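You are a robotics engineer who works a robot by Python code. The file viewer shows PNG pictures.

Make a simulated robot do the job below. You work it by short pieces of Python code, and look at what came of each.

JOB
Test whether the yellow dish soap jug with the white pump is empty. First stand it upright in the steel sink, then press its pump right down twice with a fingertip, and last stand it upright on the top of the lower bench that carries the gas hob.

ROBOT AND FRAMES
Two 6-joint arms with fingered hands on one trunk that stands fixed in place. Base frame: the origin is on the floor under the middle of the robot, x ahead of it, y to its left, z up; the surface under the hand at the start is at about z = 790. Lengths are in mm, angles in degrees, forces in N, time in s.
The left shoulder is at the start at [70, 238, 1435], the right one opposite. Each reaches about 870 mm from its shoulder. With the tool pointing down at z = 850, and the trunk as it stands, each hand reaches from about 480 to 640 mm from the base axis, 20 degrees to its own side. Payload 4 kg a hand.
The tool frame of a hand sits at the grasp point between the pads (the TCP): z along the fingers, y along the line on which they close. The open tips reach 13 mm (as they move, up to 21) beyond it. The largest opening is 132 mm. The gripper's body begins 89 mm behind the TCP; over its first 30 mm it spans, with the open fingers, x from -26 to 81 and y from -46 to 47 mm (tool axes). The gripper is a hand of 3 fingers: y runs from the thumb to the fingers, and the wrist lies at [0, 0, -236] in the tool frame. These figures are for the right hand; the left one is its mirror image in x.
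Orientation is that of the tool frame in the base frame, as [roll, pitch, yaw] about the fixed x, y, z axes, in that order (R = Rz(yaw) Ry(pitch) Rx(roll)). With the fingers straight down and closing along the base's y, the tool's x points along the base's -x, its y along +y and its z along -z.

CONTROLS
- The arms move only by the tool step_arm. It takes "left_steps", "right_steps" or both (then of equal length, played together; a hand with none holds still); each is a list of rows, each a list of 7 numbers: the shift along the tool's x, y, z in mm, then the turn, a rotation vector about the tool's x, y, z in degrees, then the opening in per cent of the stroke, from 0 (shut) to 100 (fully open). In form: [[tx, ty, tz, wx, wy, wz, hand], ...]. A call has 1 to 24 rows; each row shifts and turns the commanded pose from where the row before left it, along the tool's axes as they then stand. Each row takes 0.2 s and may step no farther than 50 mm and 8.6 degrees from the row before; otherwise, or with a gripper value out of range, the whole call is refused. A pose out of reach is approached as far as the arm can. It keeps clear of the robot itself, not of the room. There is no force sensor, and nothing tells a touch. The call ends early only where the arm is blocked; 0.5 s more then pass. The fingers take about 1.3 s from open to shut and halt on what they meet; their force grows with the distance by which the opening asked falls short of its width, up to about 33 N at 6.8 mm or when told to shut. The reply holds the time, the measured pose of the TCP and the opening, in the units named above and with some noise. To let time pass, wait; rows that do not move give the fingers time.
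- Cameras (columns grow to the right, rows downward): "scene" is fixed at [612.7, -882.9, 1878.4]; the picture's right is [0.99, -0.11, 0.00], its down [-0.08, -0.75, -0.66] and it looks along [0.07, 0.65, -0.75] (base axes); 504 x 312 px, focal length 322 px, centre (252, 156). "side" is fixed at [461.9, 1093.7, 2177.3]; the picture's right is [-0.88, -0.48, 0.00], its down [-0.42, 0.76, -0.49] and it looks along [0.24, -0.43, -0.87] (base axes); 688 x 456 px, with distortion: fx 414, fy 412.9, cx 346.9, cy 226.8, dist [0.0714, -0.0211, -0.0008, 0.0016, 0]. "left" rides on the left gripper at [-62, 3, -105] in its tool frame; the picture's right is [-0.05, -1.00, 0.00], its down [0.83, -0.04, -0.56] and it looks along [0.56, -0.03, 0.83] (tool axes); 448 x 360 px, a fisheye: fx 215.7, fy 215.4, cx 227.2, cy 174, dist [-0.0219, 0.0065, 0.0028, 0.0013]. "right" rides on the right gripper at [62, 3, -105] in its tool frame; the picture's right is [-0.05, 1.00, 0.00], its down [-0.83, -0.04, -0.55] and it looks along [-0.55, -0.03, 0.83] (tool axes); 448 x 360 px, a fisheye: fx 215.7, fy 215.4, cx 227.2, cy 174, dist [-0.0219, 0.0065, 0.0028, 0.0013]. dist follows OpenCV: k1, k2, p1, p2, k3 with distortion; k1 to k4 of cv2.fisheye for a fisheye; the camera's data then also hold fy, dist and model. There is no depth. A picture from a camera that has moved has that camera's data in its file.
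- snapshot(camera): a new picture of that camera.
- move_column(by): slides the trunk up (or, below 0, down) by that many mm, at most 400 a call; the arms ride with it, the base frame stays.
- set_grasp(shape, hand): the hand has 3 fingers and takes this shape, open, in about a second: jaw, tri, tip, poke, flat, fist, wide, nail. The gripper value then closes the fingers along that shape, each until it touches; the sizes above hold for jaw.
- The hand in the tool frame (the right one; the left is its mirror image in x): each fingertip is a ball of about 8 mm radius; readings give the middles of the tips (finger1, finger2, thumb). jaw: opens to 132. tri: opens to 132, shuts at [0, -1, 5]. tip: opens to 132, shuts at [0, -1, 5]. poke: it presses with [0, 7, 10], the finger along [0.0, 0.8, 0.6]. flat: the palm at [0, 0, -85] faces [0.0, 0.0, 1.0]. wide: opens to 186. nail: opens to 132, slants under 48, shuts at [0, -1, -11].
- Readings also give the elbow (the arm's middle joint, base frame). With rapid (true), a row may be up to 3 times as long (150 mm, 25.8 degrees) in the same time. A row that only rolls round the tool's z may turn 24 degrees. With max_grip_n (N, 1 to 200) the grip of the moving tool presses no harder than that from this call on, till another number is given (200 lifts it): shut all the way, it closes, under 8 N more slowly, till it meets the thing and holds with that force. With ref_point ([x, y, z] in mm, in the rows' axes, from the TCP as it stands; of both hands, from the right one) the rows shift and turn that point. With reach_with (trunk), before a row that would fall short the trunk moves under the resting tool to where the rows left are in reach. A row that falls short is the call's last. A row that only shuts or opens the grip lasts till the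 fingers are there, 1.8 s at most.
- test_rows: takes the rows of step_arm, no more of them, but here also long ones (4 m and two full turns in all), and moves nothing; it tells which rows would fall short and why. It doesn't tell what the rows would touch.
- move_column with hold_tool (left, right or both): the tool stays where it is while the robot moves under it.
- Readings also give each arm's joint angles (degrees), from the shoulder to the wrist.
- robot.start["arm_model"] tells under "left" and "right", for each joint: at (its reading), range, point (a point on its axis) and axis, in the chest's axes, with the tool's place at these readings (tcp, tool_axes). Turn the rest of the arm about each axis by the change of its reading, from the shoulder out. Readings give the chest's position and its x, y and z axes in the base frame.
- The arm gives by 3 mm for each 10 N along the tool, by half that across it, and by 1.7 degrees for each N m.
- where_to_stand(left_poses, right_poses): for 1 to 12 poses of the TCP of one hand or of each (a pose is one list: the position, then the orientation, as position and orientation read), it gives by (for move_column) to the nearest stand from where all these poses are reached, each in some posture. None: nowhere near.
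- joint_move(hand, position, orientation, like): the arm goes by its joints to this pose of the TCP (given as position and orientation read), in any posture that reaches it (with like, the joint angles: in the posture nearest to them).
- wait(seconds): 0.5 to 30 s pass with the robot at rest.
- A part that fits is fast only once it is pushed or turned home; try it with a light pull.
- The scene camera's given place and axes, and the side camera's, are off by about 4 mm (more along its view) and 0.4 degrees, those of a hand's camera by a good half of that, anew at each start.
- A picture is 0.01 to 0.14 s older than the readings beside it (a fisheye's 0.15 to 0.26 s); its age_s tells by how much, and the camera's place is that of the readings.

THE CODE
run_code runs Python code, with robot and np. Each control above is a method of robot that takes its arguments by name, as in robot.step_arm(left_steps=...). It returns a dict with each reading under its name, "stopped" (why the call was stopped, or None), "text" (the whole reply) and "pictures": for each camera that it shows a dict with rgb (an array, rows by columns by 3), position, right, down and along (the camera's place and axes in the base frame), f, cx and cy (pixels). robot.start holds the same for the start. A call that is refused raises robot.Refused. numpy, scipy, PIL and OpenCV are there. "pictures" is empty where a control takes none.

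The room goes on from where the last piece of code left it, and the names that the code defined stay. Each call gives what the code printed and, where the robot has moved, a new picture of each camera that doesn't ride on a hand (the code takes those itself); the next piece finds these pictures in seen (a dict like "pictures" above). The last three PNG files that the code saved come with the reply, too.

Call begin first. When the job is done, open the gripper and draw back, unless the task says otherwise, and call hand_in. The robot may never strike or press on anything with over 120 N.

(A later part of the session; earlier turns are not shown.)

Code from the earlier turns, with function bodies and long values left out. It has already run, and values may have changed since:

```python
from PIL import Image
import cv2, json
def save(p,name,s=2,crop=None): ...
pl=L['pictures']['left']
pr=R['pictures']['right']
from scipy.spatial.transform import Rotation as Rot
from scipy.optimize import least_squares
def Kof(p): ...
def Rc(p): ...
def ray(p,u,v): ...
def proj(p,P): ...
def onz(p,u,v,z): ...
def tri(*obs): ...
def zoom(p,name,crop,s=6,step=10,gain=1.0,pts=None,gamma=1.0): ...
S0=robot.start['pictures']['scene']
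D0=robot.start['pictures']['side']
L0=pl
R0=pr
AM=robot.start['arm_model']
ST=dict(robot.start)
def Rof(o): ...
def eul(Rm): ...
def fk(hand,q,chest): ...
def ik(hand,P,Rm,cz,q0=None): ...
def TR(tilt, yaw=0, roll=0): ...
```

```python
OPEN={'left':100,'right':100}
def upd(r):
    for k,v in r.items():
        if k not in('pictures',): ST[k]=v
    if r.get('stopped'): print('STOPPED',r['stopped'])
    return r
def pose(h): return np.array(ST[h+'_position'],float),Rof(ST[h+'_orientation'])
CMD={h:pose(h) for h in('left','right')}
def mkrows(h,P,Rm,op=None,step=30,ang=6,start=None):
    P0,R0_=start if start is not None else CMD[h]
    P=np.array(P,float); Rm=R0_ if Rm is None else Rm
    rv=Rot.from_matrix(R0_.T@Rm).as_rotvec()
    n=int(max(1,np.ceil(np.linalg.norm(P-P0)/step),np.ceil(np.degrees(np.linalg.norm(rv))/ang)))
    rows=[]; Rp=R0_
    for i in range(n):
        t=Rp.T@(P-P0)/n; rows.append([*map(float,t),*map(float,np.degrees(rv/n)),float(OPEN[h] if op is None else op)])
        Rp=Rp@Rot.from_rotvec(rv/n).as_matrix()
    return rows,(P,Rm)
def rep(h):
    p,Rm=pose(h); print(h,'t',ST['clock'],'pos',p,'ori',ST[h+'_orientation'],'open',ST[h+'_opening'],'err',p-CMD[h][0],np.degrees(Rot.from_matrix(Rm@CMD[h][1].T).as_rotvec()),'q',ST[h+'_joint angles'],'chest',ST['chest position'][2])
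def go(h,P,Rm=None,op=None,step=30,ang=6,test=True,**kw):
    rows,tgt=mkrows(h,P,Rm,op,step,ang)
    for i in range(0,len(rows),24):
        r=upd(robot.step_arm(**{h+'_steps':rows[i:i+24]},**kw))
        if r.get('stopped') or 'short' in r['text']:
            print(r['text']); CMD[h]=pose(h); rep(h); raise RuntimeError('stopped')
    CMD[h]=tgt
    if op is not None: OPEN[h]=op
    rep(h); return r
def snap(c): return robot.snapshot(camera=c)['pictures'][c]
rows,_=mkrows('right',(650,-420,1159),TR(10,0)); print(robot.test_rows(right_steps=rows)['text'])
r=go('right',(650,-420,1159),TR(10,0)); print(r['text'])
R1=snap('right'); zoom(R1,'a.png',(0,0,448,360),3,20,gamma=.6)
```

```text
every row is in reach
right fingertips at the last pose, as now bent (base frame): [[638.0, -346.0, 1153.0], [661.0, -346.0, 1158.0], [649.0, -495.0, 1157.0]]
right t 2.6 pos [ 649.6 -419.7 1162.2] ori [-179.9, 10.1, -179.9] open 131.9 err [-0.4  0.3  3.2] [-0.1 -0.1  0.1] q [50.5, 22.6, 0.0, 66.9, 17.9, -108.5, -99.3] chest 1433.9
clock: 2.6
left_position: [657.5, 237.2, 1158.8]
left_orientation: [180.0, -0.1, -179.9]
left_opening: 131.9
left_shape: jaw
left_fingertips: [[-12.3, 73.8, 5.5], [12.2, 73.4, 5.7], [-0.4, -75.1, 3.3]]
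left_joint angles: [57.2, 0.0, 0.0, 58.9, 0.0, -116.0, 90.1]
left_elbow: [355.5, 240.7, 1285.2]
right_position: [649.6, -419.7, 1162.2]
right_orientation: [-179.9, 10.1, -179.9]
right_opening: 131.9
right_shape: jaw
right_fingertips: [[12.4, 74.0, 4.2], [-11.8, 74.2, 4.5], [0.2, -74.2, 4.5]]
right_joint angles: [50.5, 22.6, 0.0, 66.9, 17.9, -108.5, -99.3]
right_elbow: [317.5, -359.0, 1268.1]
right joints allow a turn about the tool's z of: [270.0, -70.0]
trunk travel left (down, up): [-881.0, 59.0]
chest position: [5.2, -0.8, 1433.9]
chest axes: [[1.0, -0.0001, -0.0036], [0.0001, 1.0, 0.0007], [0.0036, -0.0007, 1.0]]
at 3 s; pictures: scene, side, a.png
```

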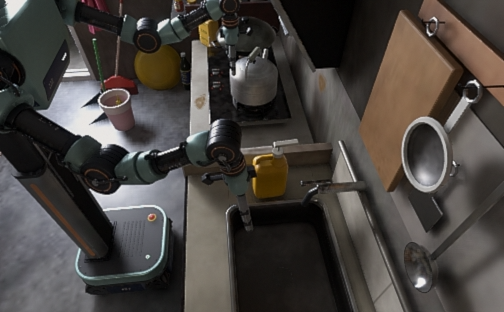

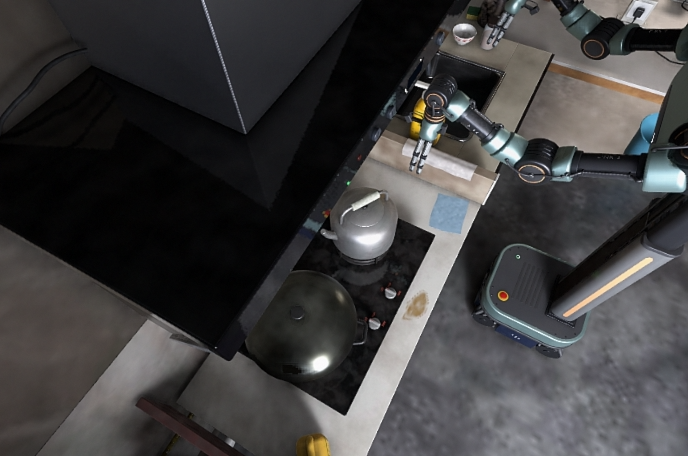

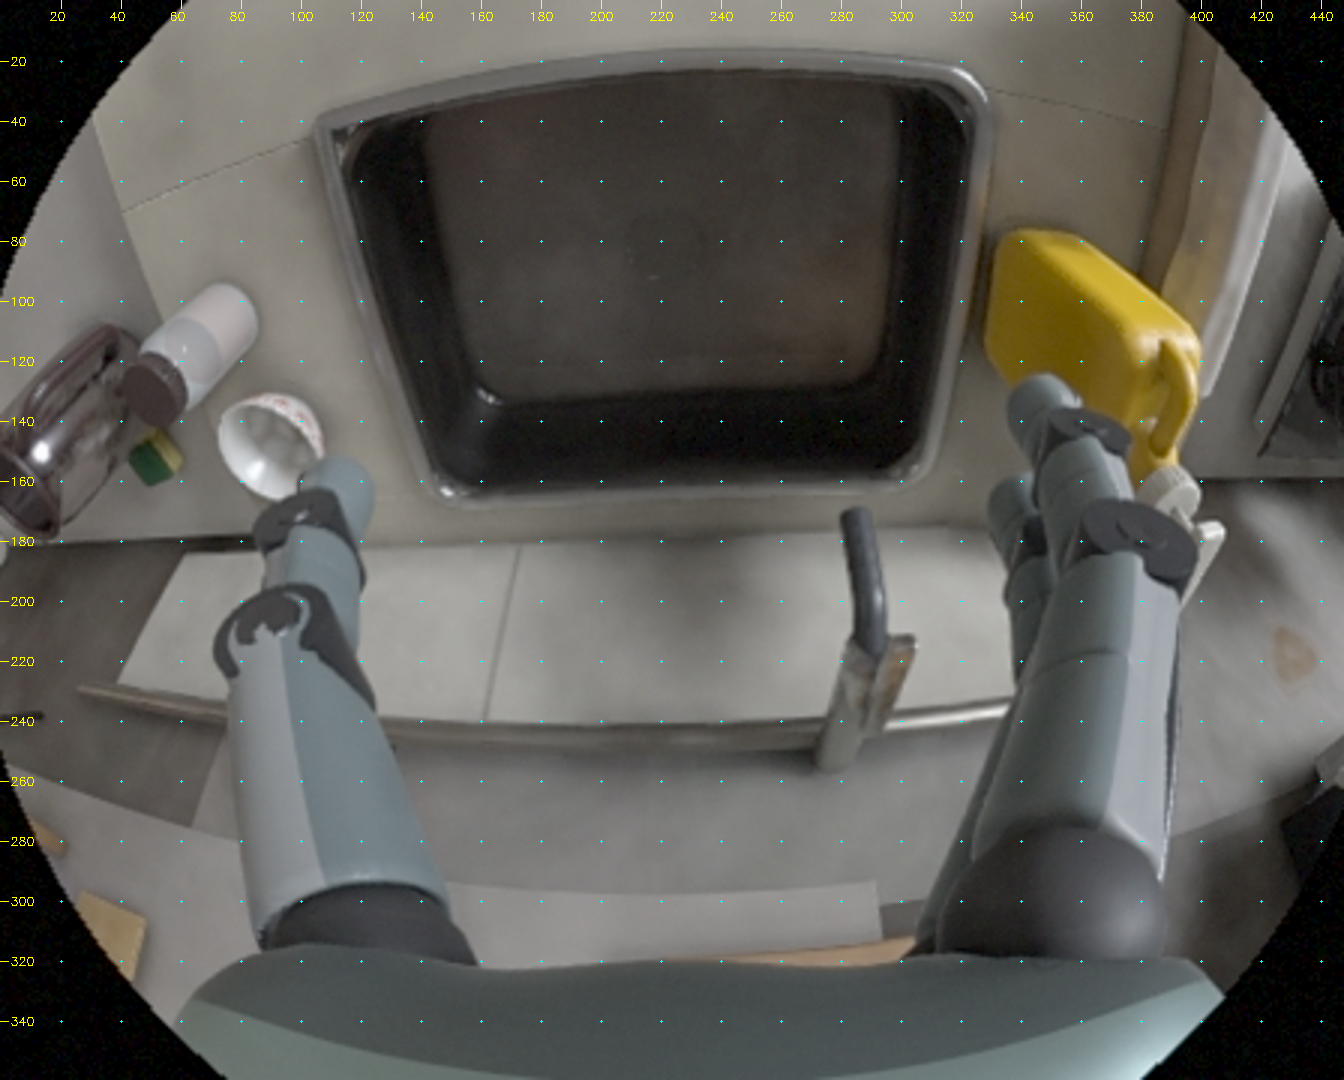

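```python
S1=seen['scene']; D1=seen['side']
print('spout',tri((R1,285,169),(R0,471/2.5,492/2.5),(S0,304,205)))
print('sink far corner', tri((R0,57.5,79.5),(R1,105,38.5),(D0,505,72)))
print('floor corner',tri((R1,289,123),(R0,235,157),(S0,314,224)))
print('drain mark',tri((R1,217.5,92),(R0,163,125.5)))
print('drain mark2',tri((R1,210.5,85.5),(R0,156,120.5)))
print('seam end',tri((R1,388,43),(R0,320,51.5),(L0,357,115.5)))
print('head rear',tri((R1,404.5,175.5),(R0,309.5,198.5),(S0,274,142.5)))
for P,Rm in [((650,130,1130),TR(25,-60,0)),((650,130,1130),TR(25,-60,180)),((640,100,1130),TR(40,-45,180)),((620,150,1130),TR(0,90,0)),((560,280,1300),TR(60,0,0)),((560,280,1300),TR(60,0,180))]:
    q,e,pts=ik('left',np.array(P,float),Rm,1435); print(P,q,round(e,1),'elbow',pts[3],'wrist',pts[5])
zoom(S1,'a.png',(170,10,350,180),6,20,gamma=.7)
zoom(D1,'b.png',(220,140,500,420),4,20,gamma=.8)
zoom(R1,'c.png',(130,20,330,170),6,20,gain=2.5)
```

```text
spout (array([ 846.9, -319.4,  958.2]), array([2.7, 1.8, 1.2]))
sink far corner (array([ 583.3, -673.7,  807. ]), array([3.1, 1.1, 2.1]))
floor corner (array([ 947.4, -222.4,  631.6]), array([10.2,  6.3,  6.1]))
drain mark (array([ 819.8, -453.3,  630.2]), array([1.2, 1.2]))
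drain mark2 (array([ 797.8, -472.9,  631.8]), array([3., 3.]))
seam end (array([601.8, -60.5, 840.2]), array([ 9.5,  9.9, 13.1]))
head rear (array([ 767.4, -138.4, 1071.6]), array([3.5, 3.4, 5.5]))
(650, 130, 1130) [  42.3   -3.     0.    76.    19.5 -104.    38.9] 0.0 elbow [ 308.7  221.9 1219.8] wrist [ 600.1  216.4 1344.3]
(650, 130, 1130) [ 75.4   5.6   0.    2.   40.4 -82.5 172. ] 115.3 elbow [ 386.8  269.7 1385.2] wrist [ 687.   300.4 1288.6]
(640, 100, 1130) [ 68.6   6.4   0.    2.   61.7 -74.6 172. ] 142.6 elbow [ 378.2  274.5 1348.7] wrist [ 664.6  310.  1217.7]
(620, 150, 1130) [  44.3  -12.9    0.    74.3  -14.5 -115.   172. ] 40.7 elbow [ 310.6  166.8 1233.7] wrist [ 599.4  141.4 1361.8]
(560, 280, 1300) [ 17.2  22.1   0.  137.1  16.1 -92.2 106. ] 0.0 elbow [ 187.7  359.4 1161.3] wrist [ 355.3  280.  1418.3]
(560, 280, 1300) [-22.7  75.6   0.  141.6 164.   43.9 172. ] 89.6 elbow [  67.5  549.  1350.4] wrist [ 292.   327.6 1319.3]
at 3 s; pictures: a.png, b.png, c.png
```

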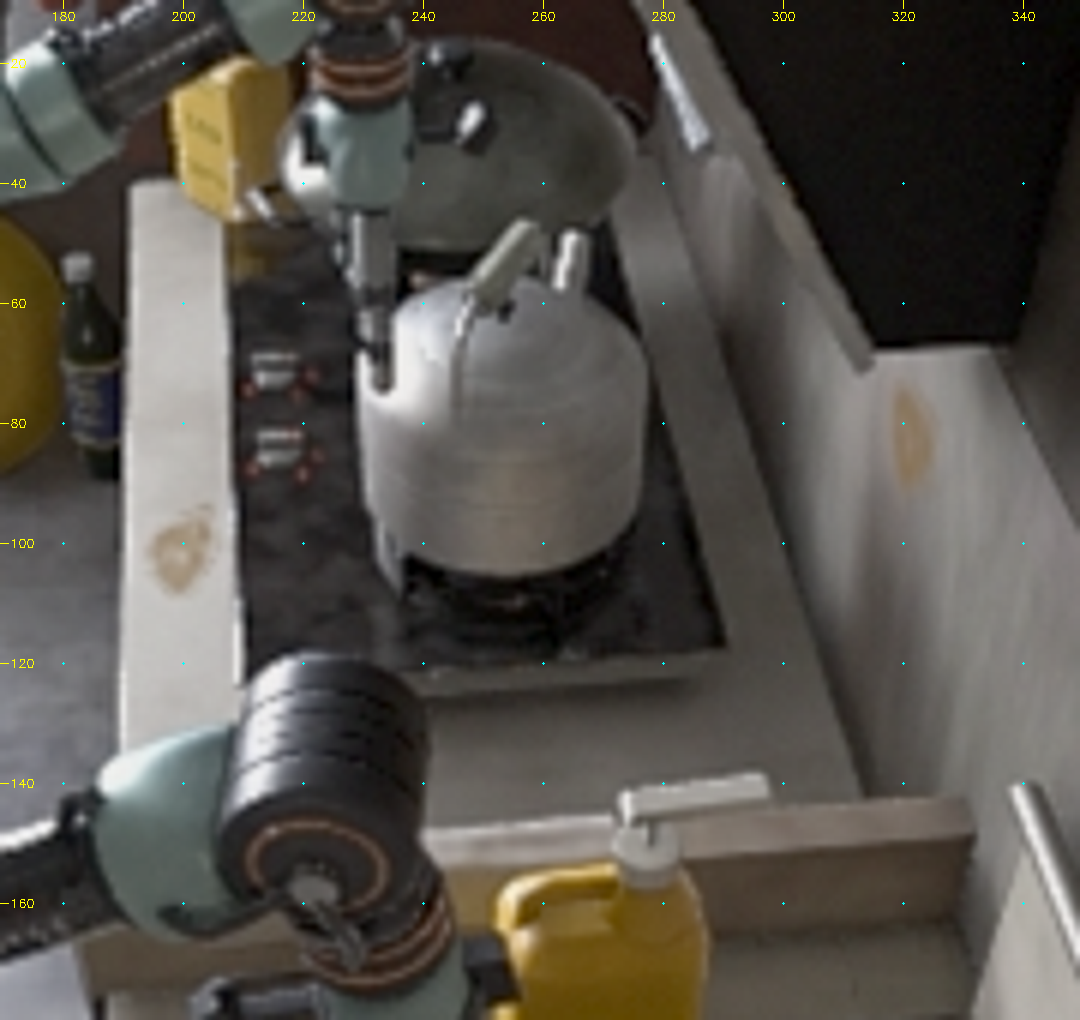

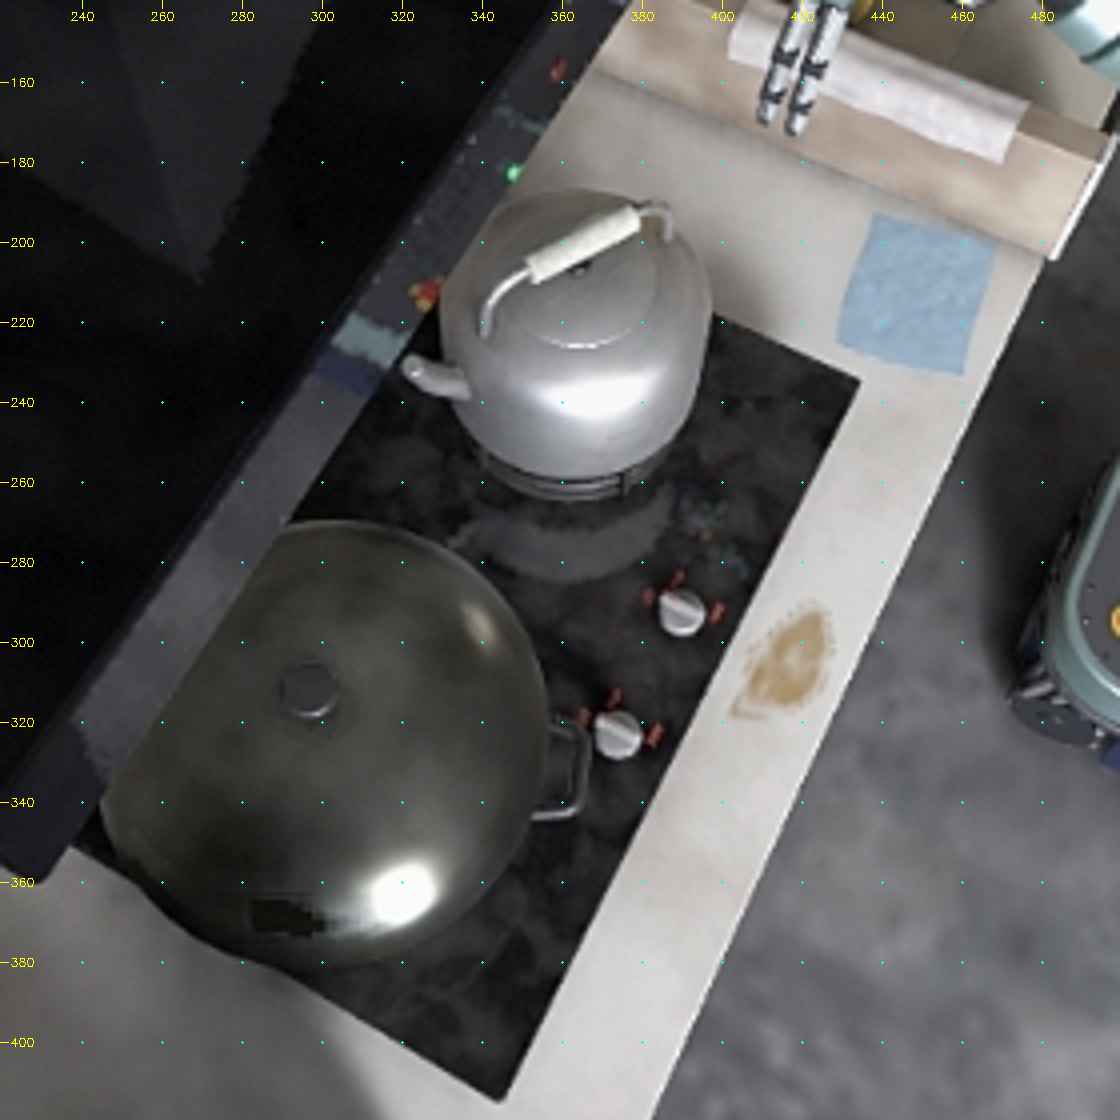

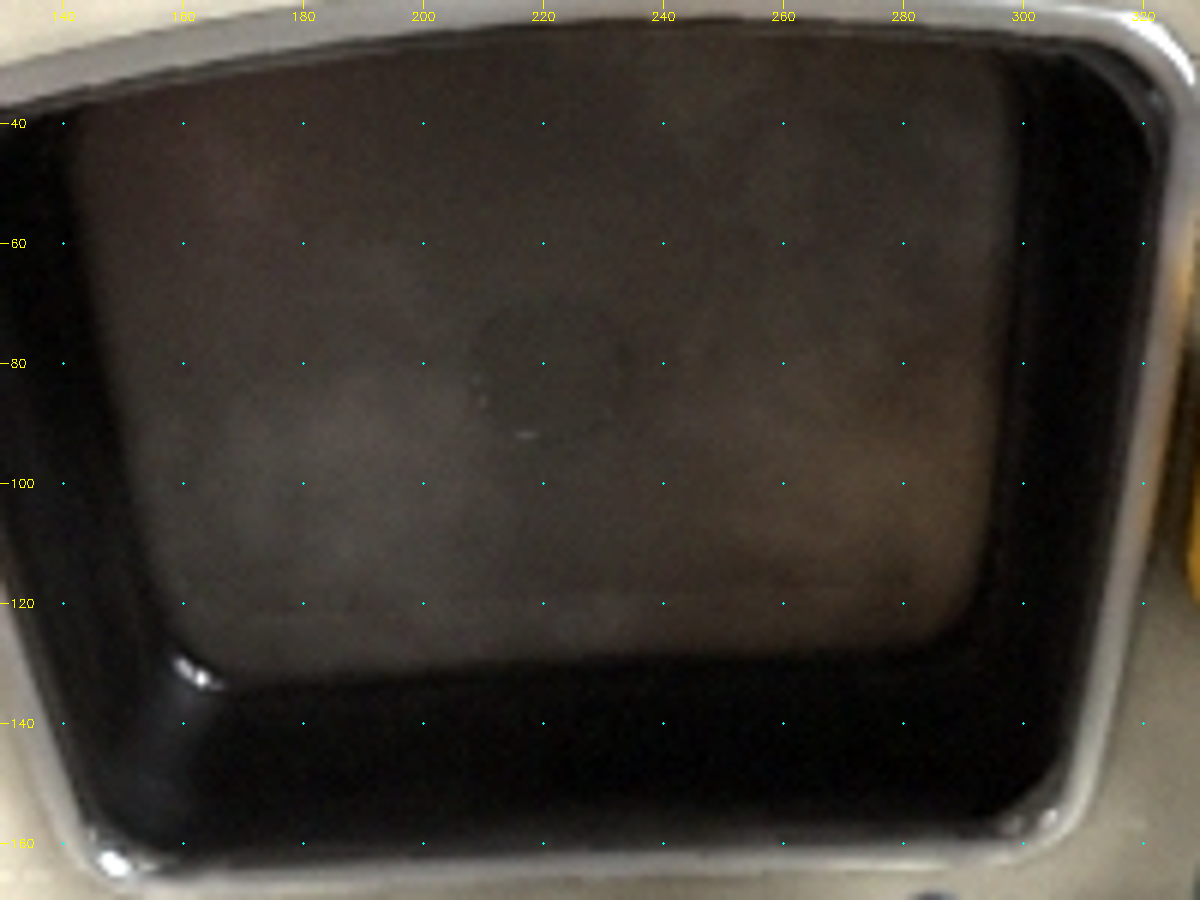

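```python
print('kettle knob',tri((S1,253.5,61),(D1,364.5,207)),'spout',tri((S1,265,49),(D1,322,231.5)))
print('hob corner far',onz(S1,290,117,788), 'near',onz(D1,434.5,235,788))
go('left',(640,130,1140),TR(25,-60,0))
go('left',(640,130,1140),TR(25,-60,90),ang=20)
go('left',(640,130,1140),TR(25,-60,179),ang=20)
go('left',(650,100,1080),TR(35,-65,180))
L2=snap('left'); zoom(L2,'a.png',(0,0,448,360),3,20,gamma=.9)
```

```text
kettle knob (array([ 758.4,  433.9, 1032.8]), array([1.9, 1.9])) spout (array([ 836. ,  570. , 1011.4]), array([2.8, 2.8]))
hob corner far [930.4 298.9 788. ] near [528.4 277.8 788. ]
left t 5.3 pos [ 640.8  130.6 1139.9] ori [179.8, 25.1, 120.1] open 131.9 err [ 0.8  0.6 -0.1] [ 0.  -0.2  0.2] q [41.0, -2.9, 0.0, 81.4, 19.9, -107.3, 40.1] chest 1433.9
left t 7.5 pos [ 637.6  130.4 1140.3] ori [155.0, -0.2, 29.9] open 131.9 err [-2.4  0.4  0.3] [ 0.1 -0.2 -0.1] q [40.8, -2.9, 0.0, 81.9, 19.8, -107.7, -49.8] chest 1433.9
left t 8.9 pos [ 637.8  131.4 1142. ] ori [179.7, -24.7, -59.1] open 131.9 err [-2.2  1.4  2. ] [ 0.3  0.  -0.1] q [41.0, -2.9, 0.0, 81.6, 19.7, -108.0, -139.0] chest 1433.9
left t 9.9 pos [ 647.4  100.6 1081.8] ori [-179.9, -34.9, -65.2] open 131.9 err [-2.6  0.6  1.8] [ 0.1 -0.  -0.1] q [35.7, -1.8, 0.0, 75.4, 29.6, -93.5, -148.0] chest 1433.9
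at 10 s; pictures: scene, side, a.png
```

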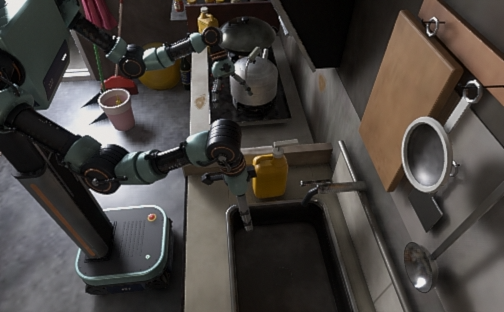

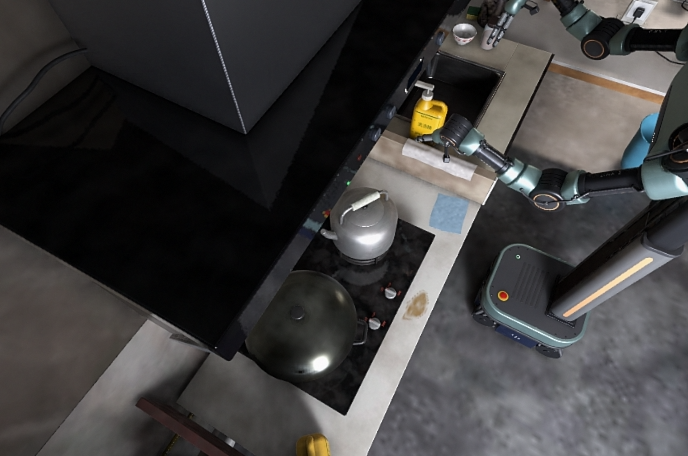

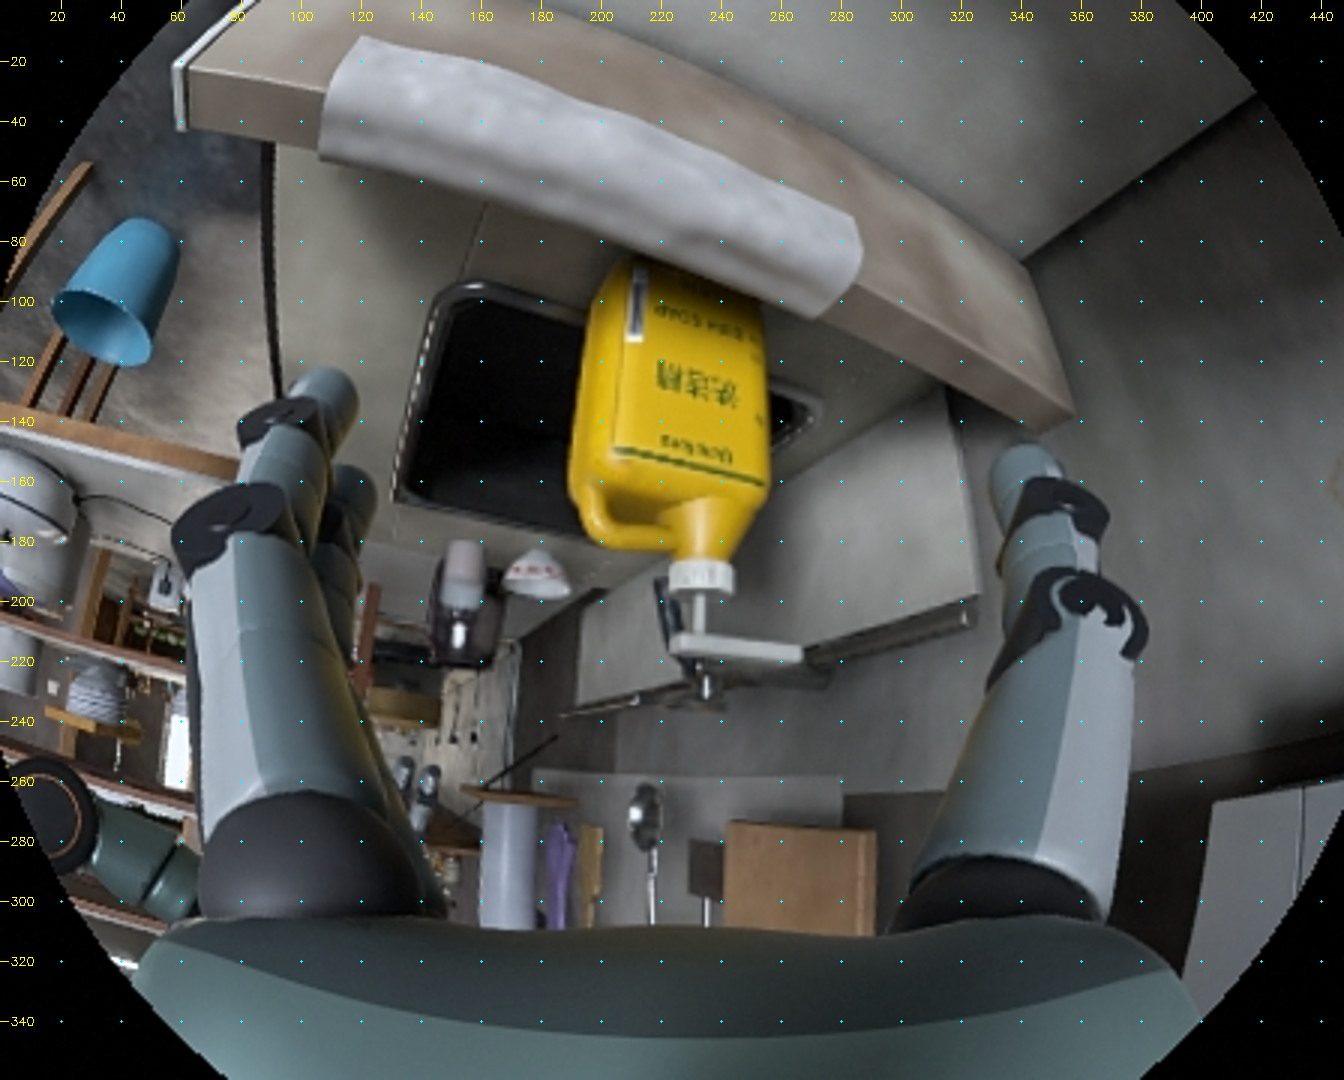

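```python
S2=seen['scene']; D2=seen['side']
zoom(L2,'a.png',(170,75,290,230),7,10)
zoom(D2,'b.png',(395,70,470,150),12,10)
zoom(R1,'c.png',(310,60,430,210),7,10,gamma=.7)
```

```text
at 10 s; pictures: a.png, b.png, c.png
```

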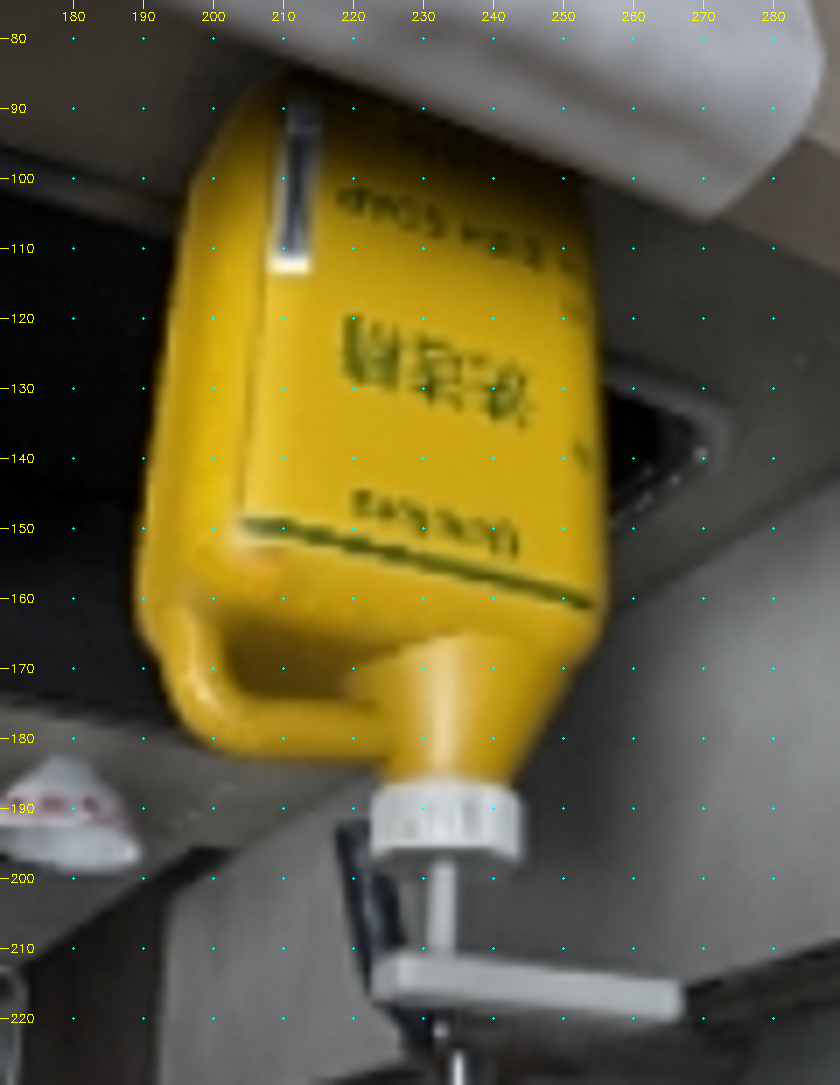

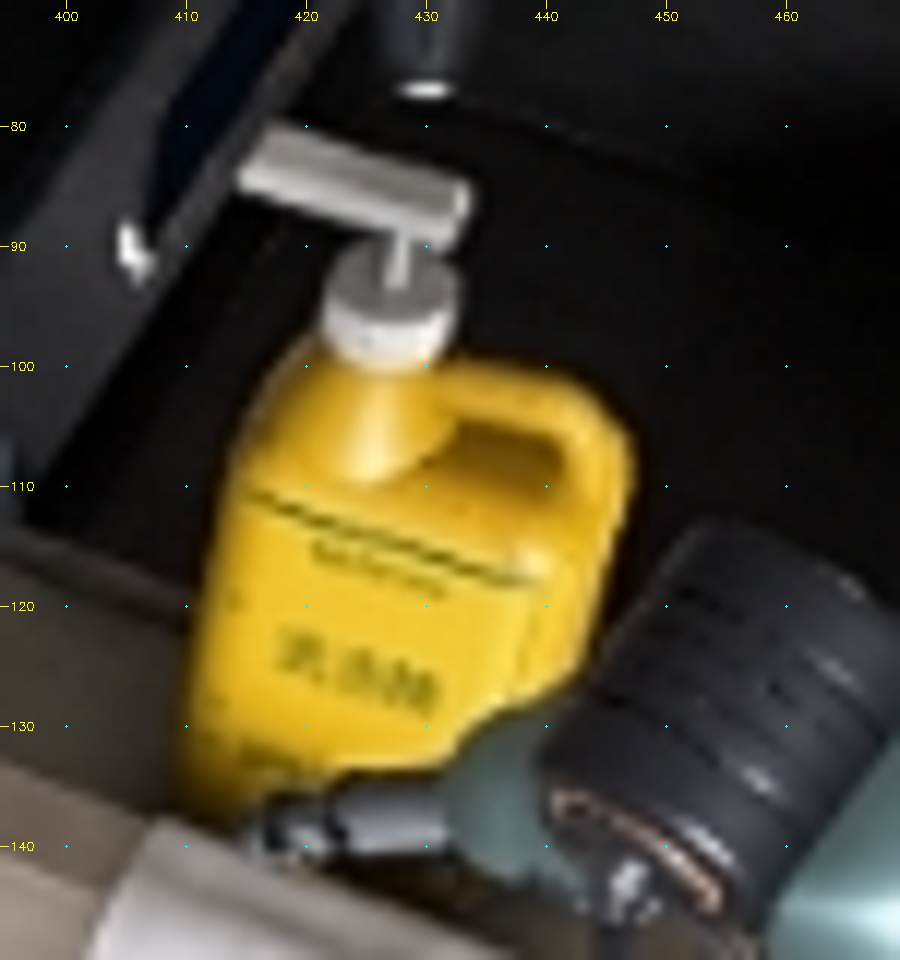

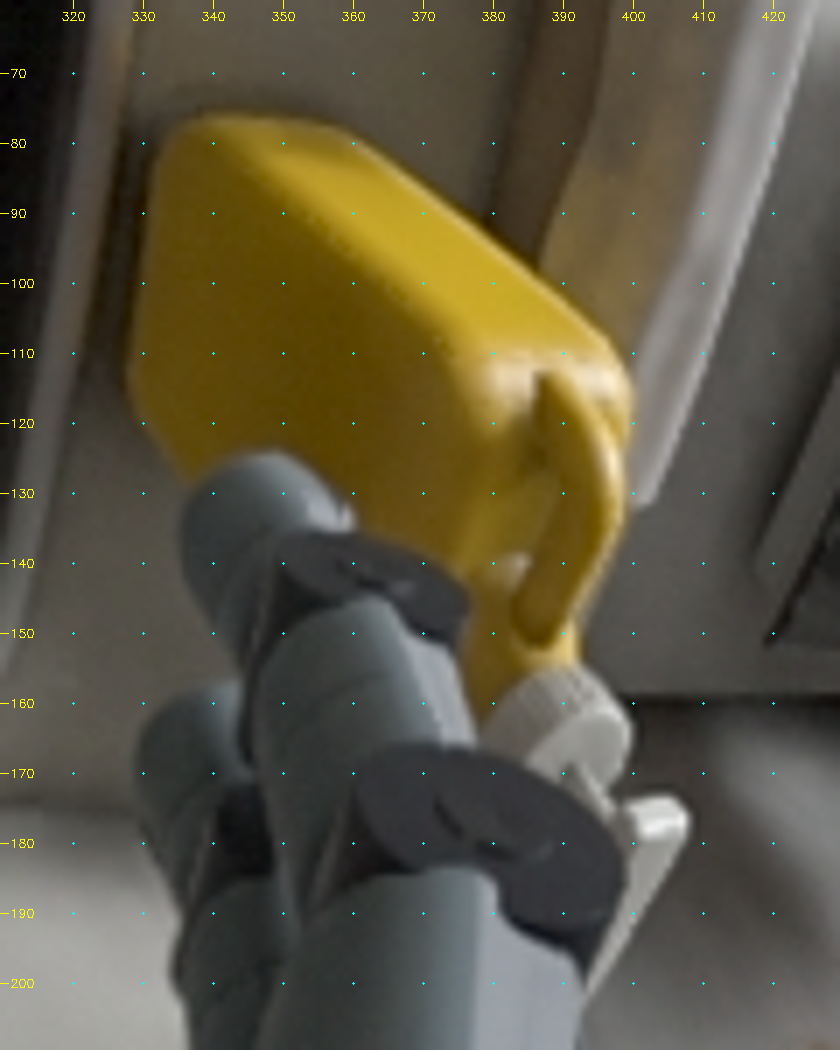

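```python
def sdf(X,par):
    cx,cy,z0,z1,a,b,yaw,r=par
    c,s=np.cos(np.radians(yaw)),np.sin(np.radians(yaw))
    d=X-np.array([cx,cy,(z0+z1)/2]); l=np.stack([c*d[...,0]+s*d[...,1],-s*d[...,0]+c*d[...,1],d[...,2]],-1)
    q=np.abs(l)-np.array([a-r,b-r,(z1-z0)/2-r])
    return np.linalg.norm(np.maximum(q,0),axis=-1)+np.minimum(q.max(-1),0)-r
sil=[(L2,[(196,103),(194,120),(191,140),(189,157),(190.5,165),(203,90),(253.5,103),(255.5,125),(256.3,150),(255.5,163),(253,168.5)]),
(R0,[(254.5,110),(256,135),(257,100),(265,95),(280,94.5),(287,96),(300,108),(313,119),(316.5,130),(315.5,150),(313.5,172),(262,158),(266.5,175),(272,185)]),
(R1,[(331.5,84),(330,98),(327.8,112),(331,121),(336,77.5),(345,76),(358,77.5),(375,90),(390,102),(398,109),(400,116)]),
(S0,[(251.5,170),(251.5,185),(253,192),(258,197.5),(268,197),(280,195),(284.5,191),(286,180),(287.5,167)]),
(D2,[(409,133),(411.5,119),(414,108),(444,120),(447,109)])]
rays=[ray(p,u,v) for p,l in sil for u,v in l]
def res(par):
    out=[]
    for o,d in rays:
        t0=(np.array([760,-140,900])-o)@d; t=t0+np.linspace(-170,170,341)
        out.append(sdf(o+t[:,None]*d,par).min())
    return np.array(out)
f=least_squares(res,[760,-140,805,980,65,38,0,15],loss='soft_l1',f_scale=2,diff_step=None); print(f.x,res(f.x))
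JP=f.x
print('stem base',tri((L2,232.7,196),(R0,301,191),(R1,391,169.5),(D2,427.5,93),(S0,277.7,150.5)))
print('head rear top',tri((L2,224,217.5),(R0,309.5,198.5),(R1,404.5,176),(S0,274,142.5),(D2,432.5,86)))
print('head tip top',tri((L2,265,220),(R0,304,240),(S0,296.5,139.5),(D2,415.5,82)))
print('stripe',tri((L2,204,149.5),(D2,439,118)),tri((L2,254,161),(D2,415,110.5)))
for u,v in [(212,183),(200,181),(193,173),(212,175),(223,186),(233,187),(233,211),(233,218)]:
    o,d=ray(L2,u,v); print((u,v),o+d*(JP[1]-o[1])/d[1])
print('divider',tri((L2,59,21.5),(D2,495,180),(L0,790/2.5,483/2.5)),tri((L2,60.5,42.5),(D2,499,173)))
print('div far',tri((L2,357.5,137),(S0,329.5,142.5)),tri((L2,344,144),(S0,331.5,148.5)))
print('bench far corner',tri((L2,340,86),(R1,397,159)))
print('cloth',tri((L2,270.5,105.5),(D2,408,138)),tri((L2,106,53),(D2,477,165)))
```

```text
[ 758.  -140.   798.3  985.9   62.2   43.2    4.4   27.1] [-0.3 -1.6 -0.6 -0.4 -2.5 -0.7  0.1  0.9  0.3 -1.7 -2.2 -1.   0.3 -1.9 -0.8 -2.1 -1.9 -2.5 -0.5 -0.8 -0.3  0.6 -0.3  0.3  5.1  0.9  0.6  1.6 -0.1  1.1  1.
  1.   0.6  0.8  2.3  1.3  3.   3.2  2.9 -0.6 -0.6 -0.7  0.6  0.2 -0.  -0.1  0.4 -0.9  0.   0.2]
stem base (array([ 783.6, -137.7, 1032. ]), array([6.7, 3.1, 2.3, 1.8, 2.8]))
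head rear top (array([ 767.8, -138.5, 1070.8]), array([4.2, 3. , 2.3, 6.1, 2.9]))
head tip top (array([ 844.7, -130.4, 1071.1]), array([5.4, 5.6, 5.5, 9.2]))
stripe (array([ 709.9, -115. ,  958.2]), array([0.3, 0.3])) (array([ 808. , -105.1,  961.1]), array([0.3, 0.3]))
(212, 183) [ 739.2 -140.  1007.3]
(200, 181) [ 716.1 -140.  1007.8]
(193, 173) [ 701.9 -140.   995.5]
(212, 175) [ 738.4 -140.   992. ]
(223, 186) [ 761.4 -140.  1009.1]
(233, 187) [ 782.4 -140.  1007.5]
(233, 211) [ 783.3 -140.  1053.6]
(233, 218) [ 783.6 -140.  1066.7]
divider (array([417.8,   6.3, 876.6]), array([6.8, 5.5, 2.1])) (array([414. , -42.3, 866.3]), array([4.7, 4.7]))
div far (array([1034.3,    9.7,  890. ]), array([3.4, 3.4])) (array([1030.5,  -29.3,  893.7]), array([4.9, 4.9]))
bench far corner (array([894.6,  71.5, 865.5]), array([9.6, 9.6]))
cloth (array([790.8, -23.1, 891.3]), array([0.1, 0.1])) (array([501.4, -46.1, 864.3]), array([1.2, 1.2]))
at 10 s; pictures: none, as the robot has not moved
```

```python
print([onz(R1,u,v,631) for u,v in [(142,45),(150,90),(157,122),(220,131),(297,60),(221,81),(221,69),(208,81)]])
RG=TR(50,5,180); PG=np.array([753,-141,943.])
for nm,P,Rm in [('pick',PG,RG),('lift',PG+[-10,0,60],RG),('oversink',(750,-535,990),TR(50,-15,180)),('sink',(750,-535,773),TR(50,-15,180)),('bench',(690,135,858),TR(50,52,180)),('overbench',(690,135,1060),TR(50,52,180))]:
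    for cz in (1435,1350,1250,1150,1100):
        q,e,pts=ik('right',np.array(P,float),Rm,cz,[40,0,0,60,0,-50,90]); print(nm,cz,q,round(e,1),'elbow',pts[3],'wrist',pts[5])
go('right',(640,-400,1150),TR(20,0,90),ang=8)
go('right',(640,-400,1150),TR(20,0,179),ang=20)
go('right',PG-190*RG[:,2]+[0,0,15],RG)
go('right',PG-120*RG[:,2],RG)
R3=snap('right'); L3=snap('left')
zoom(R3,'a.png',(0,0,448,360),2.5,20,gamma=.8,pts=[PG,[783.6,-137.7,1032]]); zoom(L3,'b.png',(0,0,448,360),2.5,20,pts=[PG])
```

```text
[array([ 638. , -659.7,  631. ]), array([ 787.6, -663.8,  631. ]), array([ 907.2, -666.5,  631. ]), array([ 961.9, -455.1,  631. ]), array([ 714.6, -213.8,  631. ]), array([ 782.4, -440.2,  631. ]), array([ 743.9, -437.8,  631. ]), array([ 779.6, -478.7,  631. ])]
pick 1435 [ 33.6  -8.1   0.   44.   -8.4 -28.2  92. ] 0.0 elbow [ 271.9 -191.7 1188.7] wrist [ 572.5 -156.8 1094.9]
pick 1350 [ 30.3  -9.6   0.   64.7  -7.3 -45.6  88.7] 0.0 elbow [ 256.8 -183.6 1093.7] wrist [ 572.5 -156.8 1094.9]
pick 1250 [ 33.4 -11.1   0.   78.   -7.8 -61.8  87.3] 0.0 elbow [ 269.2 -175.  1005.1] wrist [ 572.5 -156.8 1094.9]
pick 1150 [ 41.  -12.1   0.   84.3  -8.4 -75.7  87. ] 0.0 elbow [ 299.4 -169.6  934.7] wrist [ 572.5 -156.8 1094.9]
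pick 1100 [ 46.2 -12.3   0.   85.2  -8.5 -81.8  87.3] 0.0 elbow [ 318.  -168.7  906.6] wrist [ 572.5 -156.8 1094.9]
lift 1435 [ 28.2  -9.5   0.   63.5  -7.4 -42.3  88.8] 0.0 elbow [ 247.3 -184.3 1171.9] wrist [ 562.5 -156.8 1154.9]
lift 1350 [ 29.5 -10.9   0.   76.7  -7.7 -56.8  87.3] 0.0 elbow [ 252.5 -176.  1092.3] wrist [ 562.5 -156.8 1154.9]
lift 1250 [ 35.8 -12.3   0.   85.4  -8.6 -71.6  86.5] 0.0 elbow [ 278.5 -168.5 1014.8] wrist [ 562.5 -156.8 1154.9]
lift 1150 [ 45.9 -12.8   0.   88.1  -9.  -84.4  86.8] 0.0 elbow [ 316.4 -165.7  955.6] wrist [ 562.5 -156.8 1154.9]
lift 1100 [ 52.1 -12.7   0.   87.3  -8.8 -89.7  87.4] 0.0 elbow [ 336.2 -166.6  933.3] wrist [ 562.5 -156.8 1154.9]
oversink 1435 [ 47.6  23.7   0.   22.1  31.4 -24.1  71.2] 0.0 elbow [ 307.9 -365.9 1260.8] wrist [ 575.  -488.1 1141.9]
oversink 1350 [ 39.6  27.4   0.   50.3  23.2 -43.4  86.9] 0.0 elbow [ 275.7 -384.6 1151.5] wrist [ 575.  -488.1 1141.9]
oversink 1250 [ 42.5  30.7   0.   62.8  22.6 -58.3  90.8] 0.0 elbow [ 279.4 -400.7 1068.7] wrist [ 575.  -488.1 1141.9]
oversink 1150 [ 51.2  32.1   0.   66.8  22.  -70.7  90.8] 0.0 elbow [ 301.1 -407.5 1004.6] wrist [ 575.  -488.1 1141.9]
oversink 1100 [ 57.2  31.9   0.   66.3  20.8 -76.   89.8] 0.0 elbow [ 315.6 -406.5  979.3] wrist [ 575.  -488.1 1141.9]
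sink 1435 [39.3 18.5  0.  10.7 52.6 -5.  50.2] 120.8 elbow [ 287.  -338.5 1220.3] wrist [ 500.3 -438.5 1008.3]
sink 1350 [43.9 20.1  0.  10.7 47.4 -8.4 54.4] 66.8 elbow [ 301.3 -347.2 1155.3] wrist [ 528.6 -455.7  963.1]
sink 1250 [ 51.   22.6   0.   10.7  40.5 -16.2  59.7] 11.8 elbow [ 319.8 -359.9 1088.5] wrist [ 565.3 -480.9  928.8]
sink 1150 [ 40.   26.8   0.   46.9  23.6 -40.4  85.5] 0.0 elbow [ 277.9 -381.3  951.3] wrist [ 575.  -488.1  924.9]
sink 1100 [ 39.8  28.7   0.   55.6  22.8 -48.7  88.8] 0.0 elbow [ 274.2 -390.7  904.6] wrist [ 575.  -488.1  924.9]
bench 1435 [ 43.3 -20.5   0.   10.7  43.2 -18.7  12.3] 58.7 elbow [ 298.6 -124.5 1238.4] wrist [ 523.3  -13.8 1044.2]
bench 1350 [ 49.9 -21.    0.   10.7  37.8 -26.   21.1] 13.1 elbow [ 319.1 -122.  1181.6] wrist [ 563.8   -8.8 1015.1]
bench 1250 [ 40.7 -23.    0.   44.4  20.4 -50.6  39. ] 7.0 elbow [ 286.3 -111.6 1047.4] wrist [ 585.5  -15.4 1006.9]
bench 1150 [ 44.5 -23.    0.   56.   20.9 -66.5  44.7] 23.5 elbow [ 299.2 -111.6  962. ] wrist [ 603.5  -33.  1002.6]
bench 1100 [ 48.2 -23.    0.   59.   21.2 -72.8  48.1] 28.5 elbow [ 310.9 -111.6  927.2] wrist [ 609.7  -38.1 1003. ]
overbench 1435 [ 40.9 -23.    0.   47.1  20.4 -53.7  39.8] 10.4 elbow [ 287.  -111.6 1233.1] wrist [ 589.   -19.1 1207.6]
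overbench 1350 [ 44.6 -23.    0.   56.1  20.9 -66.7  44.8] 23.7 elbow [ 299.6 -111.6 1162.5] wrist [ 603.7  -33.3 1204.6]
overbench 1250 [ 53.1 -23.    0.   60.5  21.6 -78.4  51.8] 31.6 elbow [ 324.8 -111.6 1098.2] wrist [ 613.9  -40.8 1206.7]
overbench 1150 [ 64.7 -23.    0.   59.3  22.4 -86.3  59.2] 30.9 elbow [ 350.3 -111.6 1052.7] wrist [ 614.5  -38.7 1211.8]
overbench 1100 [ 71.5 -23.    0.   56.7  22.7 -88.7  62.8] 27.2 elbow [ 359.9 -111.6 1036.5] wrist [ 610.6  -34.3 1214.2]
right t 13.3 pos [ 638.6 -400.8 1151.8] ori [160.0, -0.1, 90.0] open 131.9 err [-1.4 -0.8  1.8] [ 0.1 -0.  -0. ] q [38.6, 25.0, 0.0, 84.0, 24.4, -103.0, -2.5] chest 1434.7
right t 14.8 pos [ 638.5 -400.1 1152.3] ori [179.9, -20.0, 0.7] open 131.9 err [-1.5 -0.1  2.3] [ 0.2  0.  -0.3] q [38.8, 25.0, 0.0, 83.8, 24.5, -103.0, 86.6] chest 1434.7
clock: 16.9
left_position: [649.1, 101.9, 1080.9]
left_orientation: [-179.8, -34.9, -65.1]
left_opening: 131.9
left_shape: jaw
left_fingertips: [[-12.3, 73.8, 5.5], [12.2, 73.4, 5.7], [-0.4, -75.1, 3.3]]
left_joint angles: [35.9, -1.8, 0.0, 75.0, 29.6, -93.3, -148.0]
left_elbow: [285.3, 227.4, 1191.9]
right_position: [611.9, -183.7, 1090.8]
right_orientation: [-179.9, -46.2, 4.2]
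right_opening: 131.9
right_shape: jaw
right_fingertips: [[12.4, 74.0, 4.2], [-11.8, 74.2, 4.5], [0.2, -74.2, 4.5]]
right_joint angles: [9.0, -10.0, 0.0, 110.6, -5.0, -73.4, 82.4]
right_elbow: [147.2, -181.1, 1129.1]
right hand out of reach, approached as far as the arm can: row 8 (row 8: the arm would meet the robot's body; short by 4.0 mm and 0.0 degrees)
right joints allow a turn about the tool's z of: [90.0, -250.0]
trunk travel left (down, up): [-881.0, 59.0]
chest position: [4.2, -0.9, 1434.7]
chest axes: [[1.0, 0.0, -0.0029], [0.0, 1.0, 0.0003], [0.0029, -0.0003, 1.0]]
right t 16.9 pos [ 611.9 -183.7 1090.8] ori [-179.9, -46.2, 4.2] open 131.9 err [0. 0. 0.] [0. 0. 0.] q [9.0, -10.0, 0.0, 110.6, -5.0, -73.4, 82.4] chest 1434.7
Traceback (most recent call last):
  File "code10", line 9, in <module>
    go('right',PG-190*RG[:,2]+[0,0,15],RG)
    ~~^^^^^^^^^^^^^^^^^^^^^^^^^^^^^^^^^^^^
  File "code5", line 27, in go
    print(r['text']); CMD[h]=pose(h); rep(h); raise RuntimeError('stopped')
                                              ^^^^^^^^^^^^^^^^^^^^^^^^^^^^^
RuntimeError: stopped
at 17 s; pictures: scene, side
```

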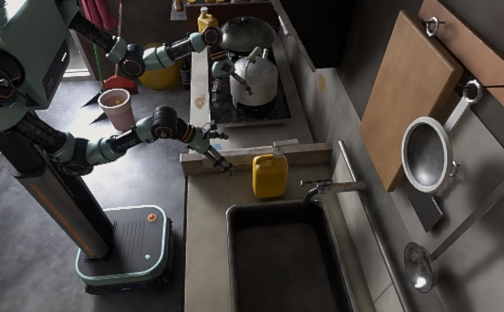

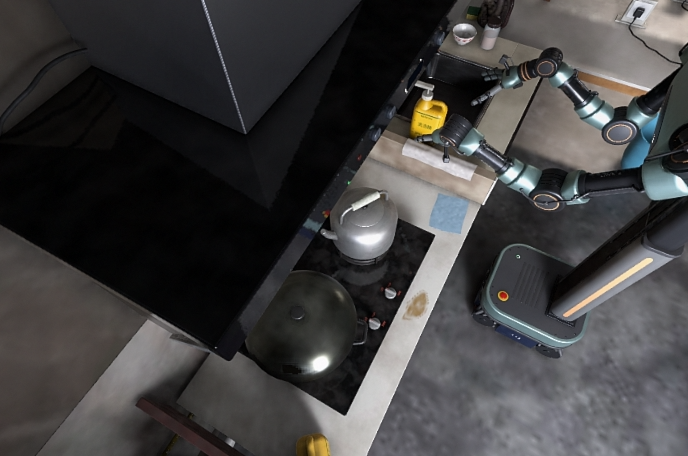

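```python
def test(h,wps,start=None):
    st=start or CMD[h]; rows=[]
    for P,Rm in wps:
        rr,st=mkrows(h,P,Rm,step=150,ang=25,start=st); rows+=rr
    t=robot.test_rows(**{h+'_steps':rows})['text']; print(len(rows),'rows:',t); return t
t=test('right',[(PG-120*RG[:,2],RG),(PG,RG),(PG+[-10,0,60],RG)])
if 'every row' in t:
    go('right',PG-120*RG[:,2],RG)
    R3=snap('right'); L3=snap('left')
    zoom(R3,'a.png',(0,0,448,360),2.5,20,gamma=.8,pts=[PG,[783.6,-137.7,1032]]); zoom(L3,'b.png',(0,0,448,360),2.5,20,pts=[PG])
```

```text
3 rows: right hand would fall short: row 1, 2, 3 (row 1: the arm would meet the robot's body; short by 93.0 mm and 4.0 degrees; another posture of the arm reaches the last pose; with reach_with the robot looks for a place from which the rows are in reach)
right fingertips at the last pose, as now bent (base frame): [[759.0, -214.0, 1008.0], [744.0, -215.0, 990.0], [738.0, -66.0, 1000.0]]
at 17 s; pictures: scene, side
```

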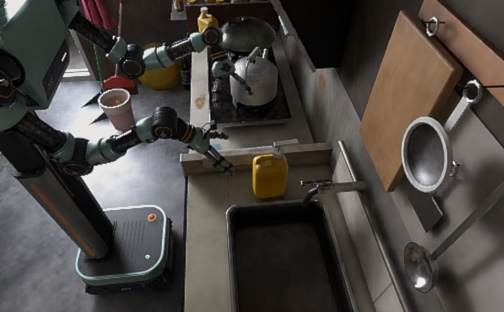

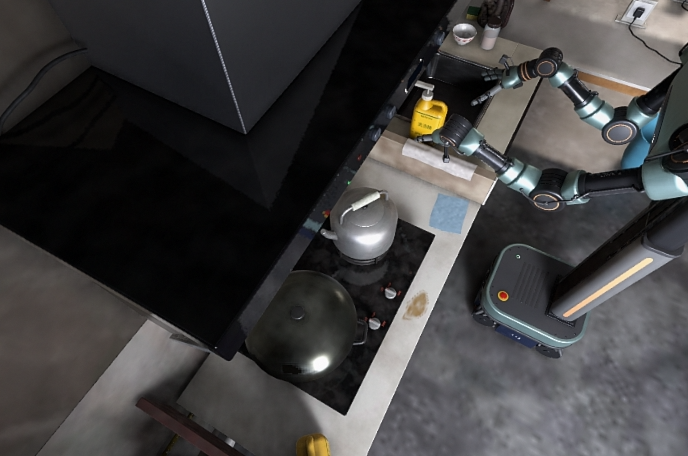

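```python
Pn,Rn=CMD['right']
for wp in ([(Pn+[10,-25,0],Rn),((660,-190,1050),RG),(PG-120*RG[:,2],RG),(PG,RG),(PG+[-10,0,60],RG)],
           [(Pn+[30,0,0],Rn),((690,-160,1080),RG),(PG-80*RG[:,2],RG),(PG,RG),(PG+[-10,0,60],RG)]):
    for P,Rm in wp: print(np.array(P),ik('right',np.array(P,float),Rm,1435,[40,0,0,60,0,-50,90])[0])
    test('right',wp)
def ps(P,Rm): return [*map(float,P),*eul(Rm)]
for nm,P,Rm in [('pre',PG-120*RG[:,2],RG),('pick',PG,RG),('bench',(690,135,858),TR(50,52,180)),('bench',(690,115,858),TR(50,52,180)),('bench',(700,130,858),TR(50,60,180)),('bench',(700,100,858),TR(50,60,180)),('bench',(720,130,858),TR(50,70,180))]:
    print(nm,P,robot.where_to_stand(right_poses=[ps(P,Rm)])['text'])
```

```text
[ 621.9 -208.7 1090.8] [ 10.9  -3.5   0.  107.9   0.3 -73.   85. ]
[ 660 -190 1050] [ 12.7  -5.6   0.   95.4  -0.7 -58.5  83.8]
[ 661.4 -149.  1020.1] [ 12.1 -11.8   0.   89.6  -7.  -52.1  83.9]
[ 753. -141.  943.] [ 33.6  -8.1   0.   44.   -8.4 -28.2  92. ]
[ 743. -141. 1003.] [ 28.2  -9.5   0.   63.5  -7.4 -42.3  88.8]
5 rows: right hand would fall short: row 3, 4 (row 3: the arm would meet the robot's body; short by 20.0 mm and 0.0 degrees; another posture of the arm reaches the last pose; with reach_with the robot looks for a place from which the rows are in reach)
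right fingertips at the last pose, as now bent (base frame): [[759.0, -214.0, 1008.0], [744.0, -215.0, 990.0], [738.0, -66.0, 1000.0]]
[ 641.9 -183.7 1090.8] [ 14.1  -8.3   0.  103.1  -4.2 -71.4  84. ]
[ 690 -160 1080] [ 19.3 -10.2   0.   91.1  -5.7 -60.8  84.4]
[ 691.9 -146.3  994.4] [ 17.6 -10.3   0.   77.7  -6.9 -45.7  86.1]
[ 753. -141.  943.] [ 33.6  -8.1   0.   44.   -8.4 -28.2  92. ]
[ 743. -141. 1003.] [ 28.2  -9.5   0.   63.5  -7.4 -42.3  88.8]
5 rows: right hand would fall short: row 2, 3, 4 (row 2: the arm would meet the robot's body; short by 29.0 mm and 2.0 degrees; another posture of the arm reaches the last pose; with reach_with the robot looks for a place from which the rows are in reach)
right fingertips at the last pose, as now bent (base frame): [[760.0, -214.0, 1008.0], [744.0, -215.0, 990.0], [738.0, -66.0, 1000.0]]
pre [ 661.4 -149.  1020.1] by: -400.0
pick [ 753. -141.  943.] by: -300.0
bench (690, 135, 858) by: None
bench (690, 115, 858) by: None
bench (700, 130, 858) by: -600.0
bench (700, 100, 858) by: -600.0
bench (720, 130, 858) by: None
at 17 s; pictures: scene, side
```

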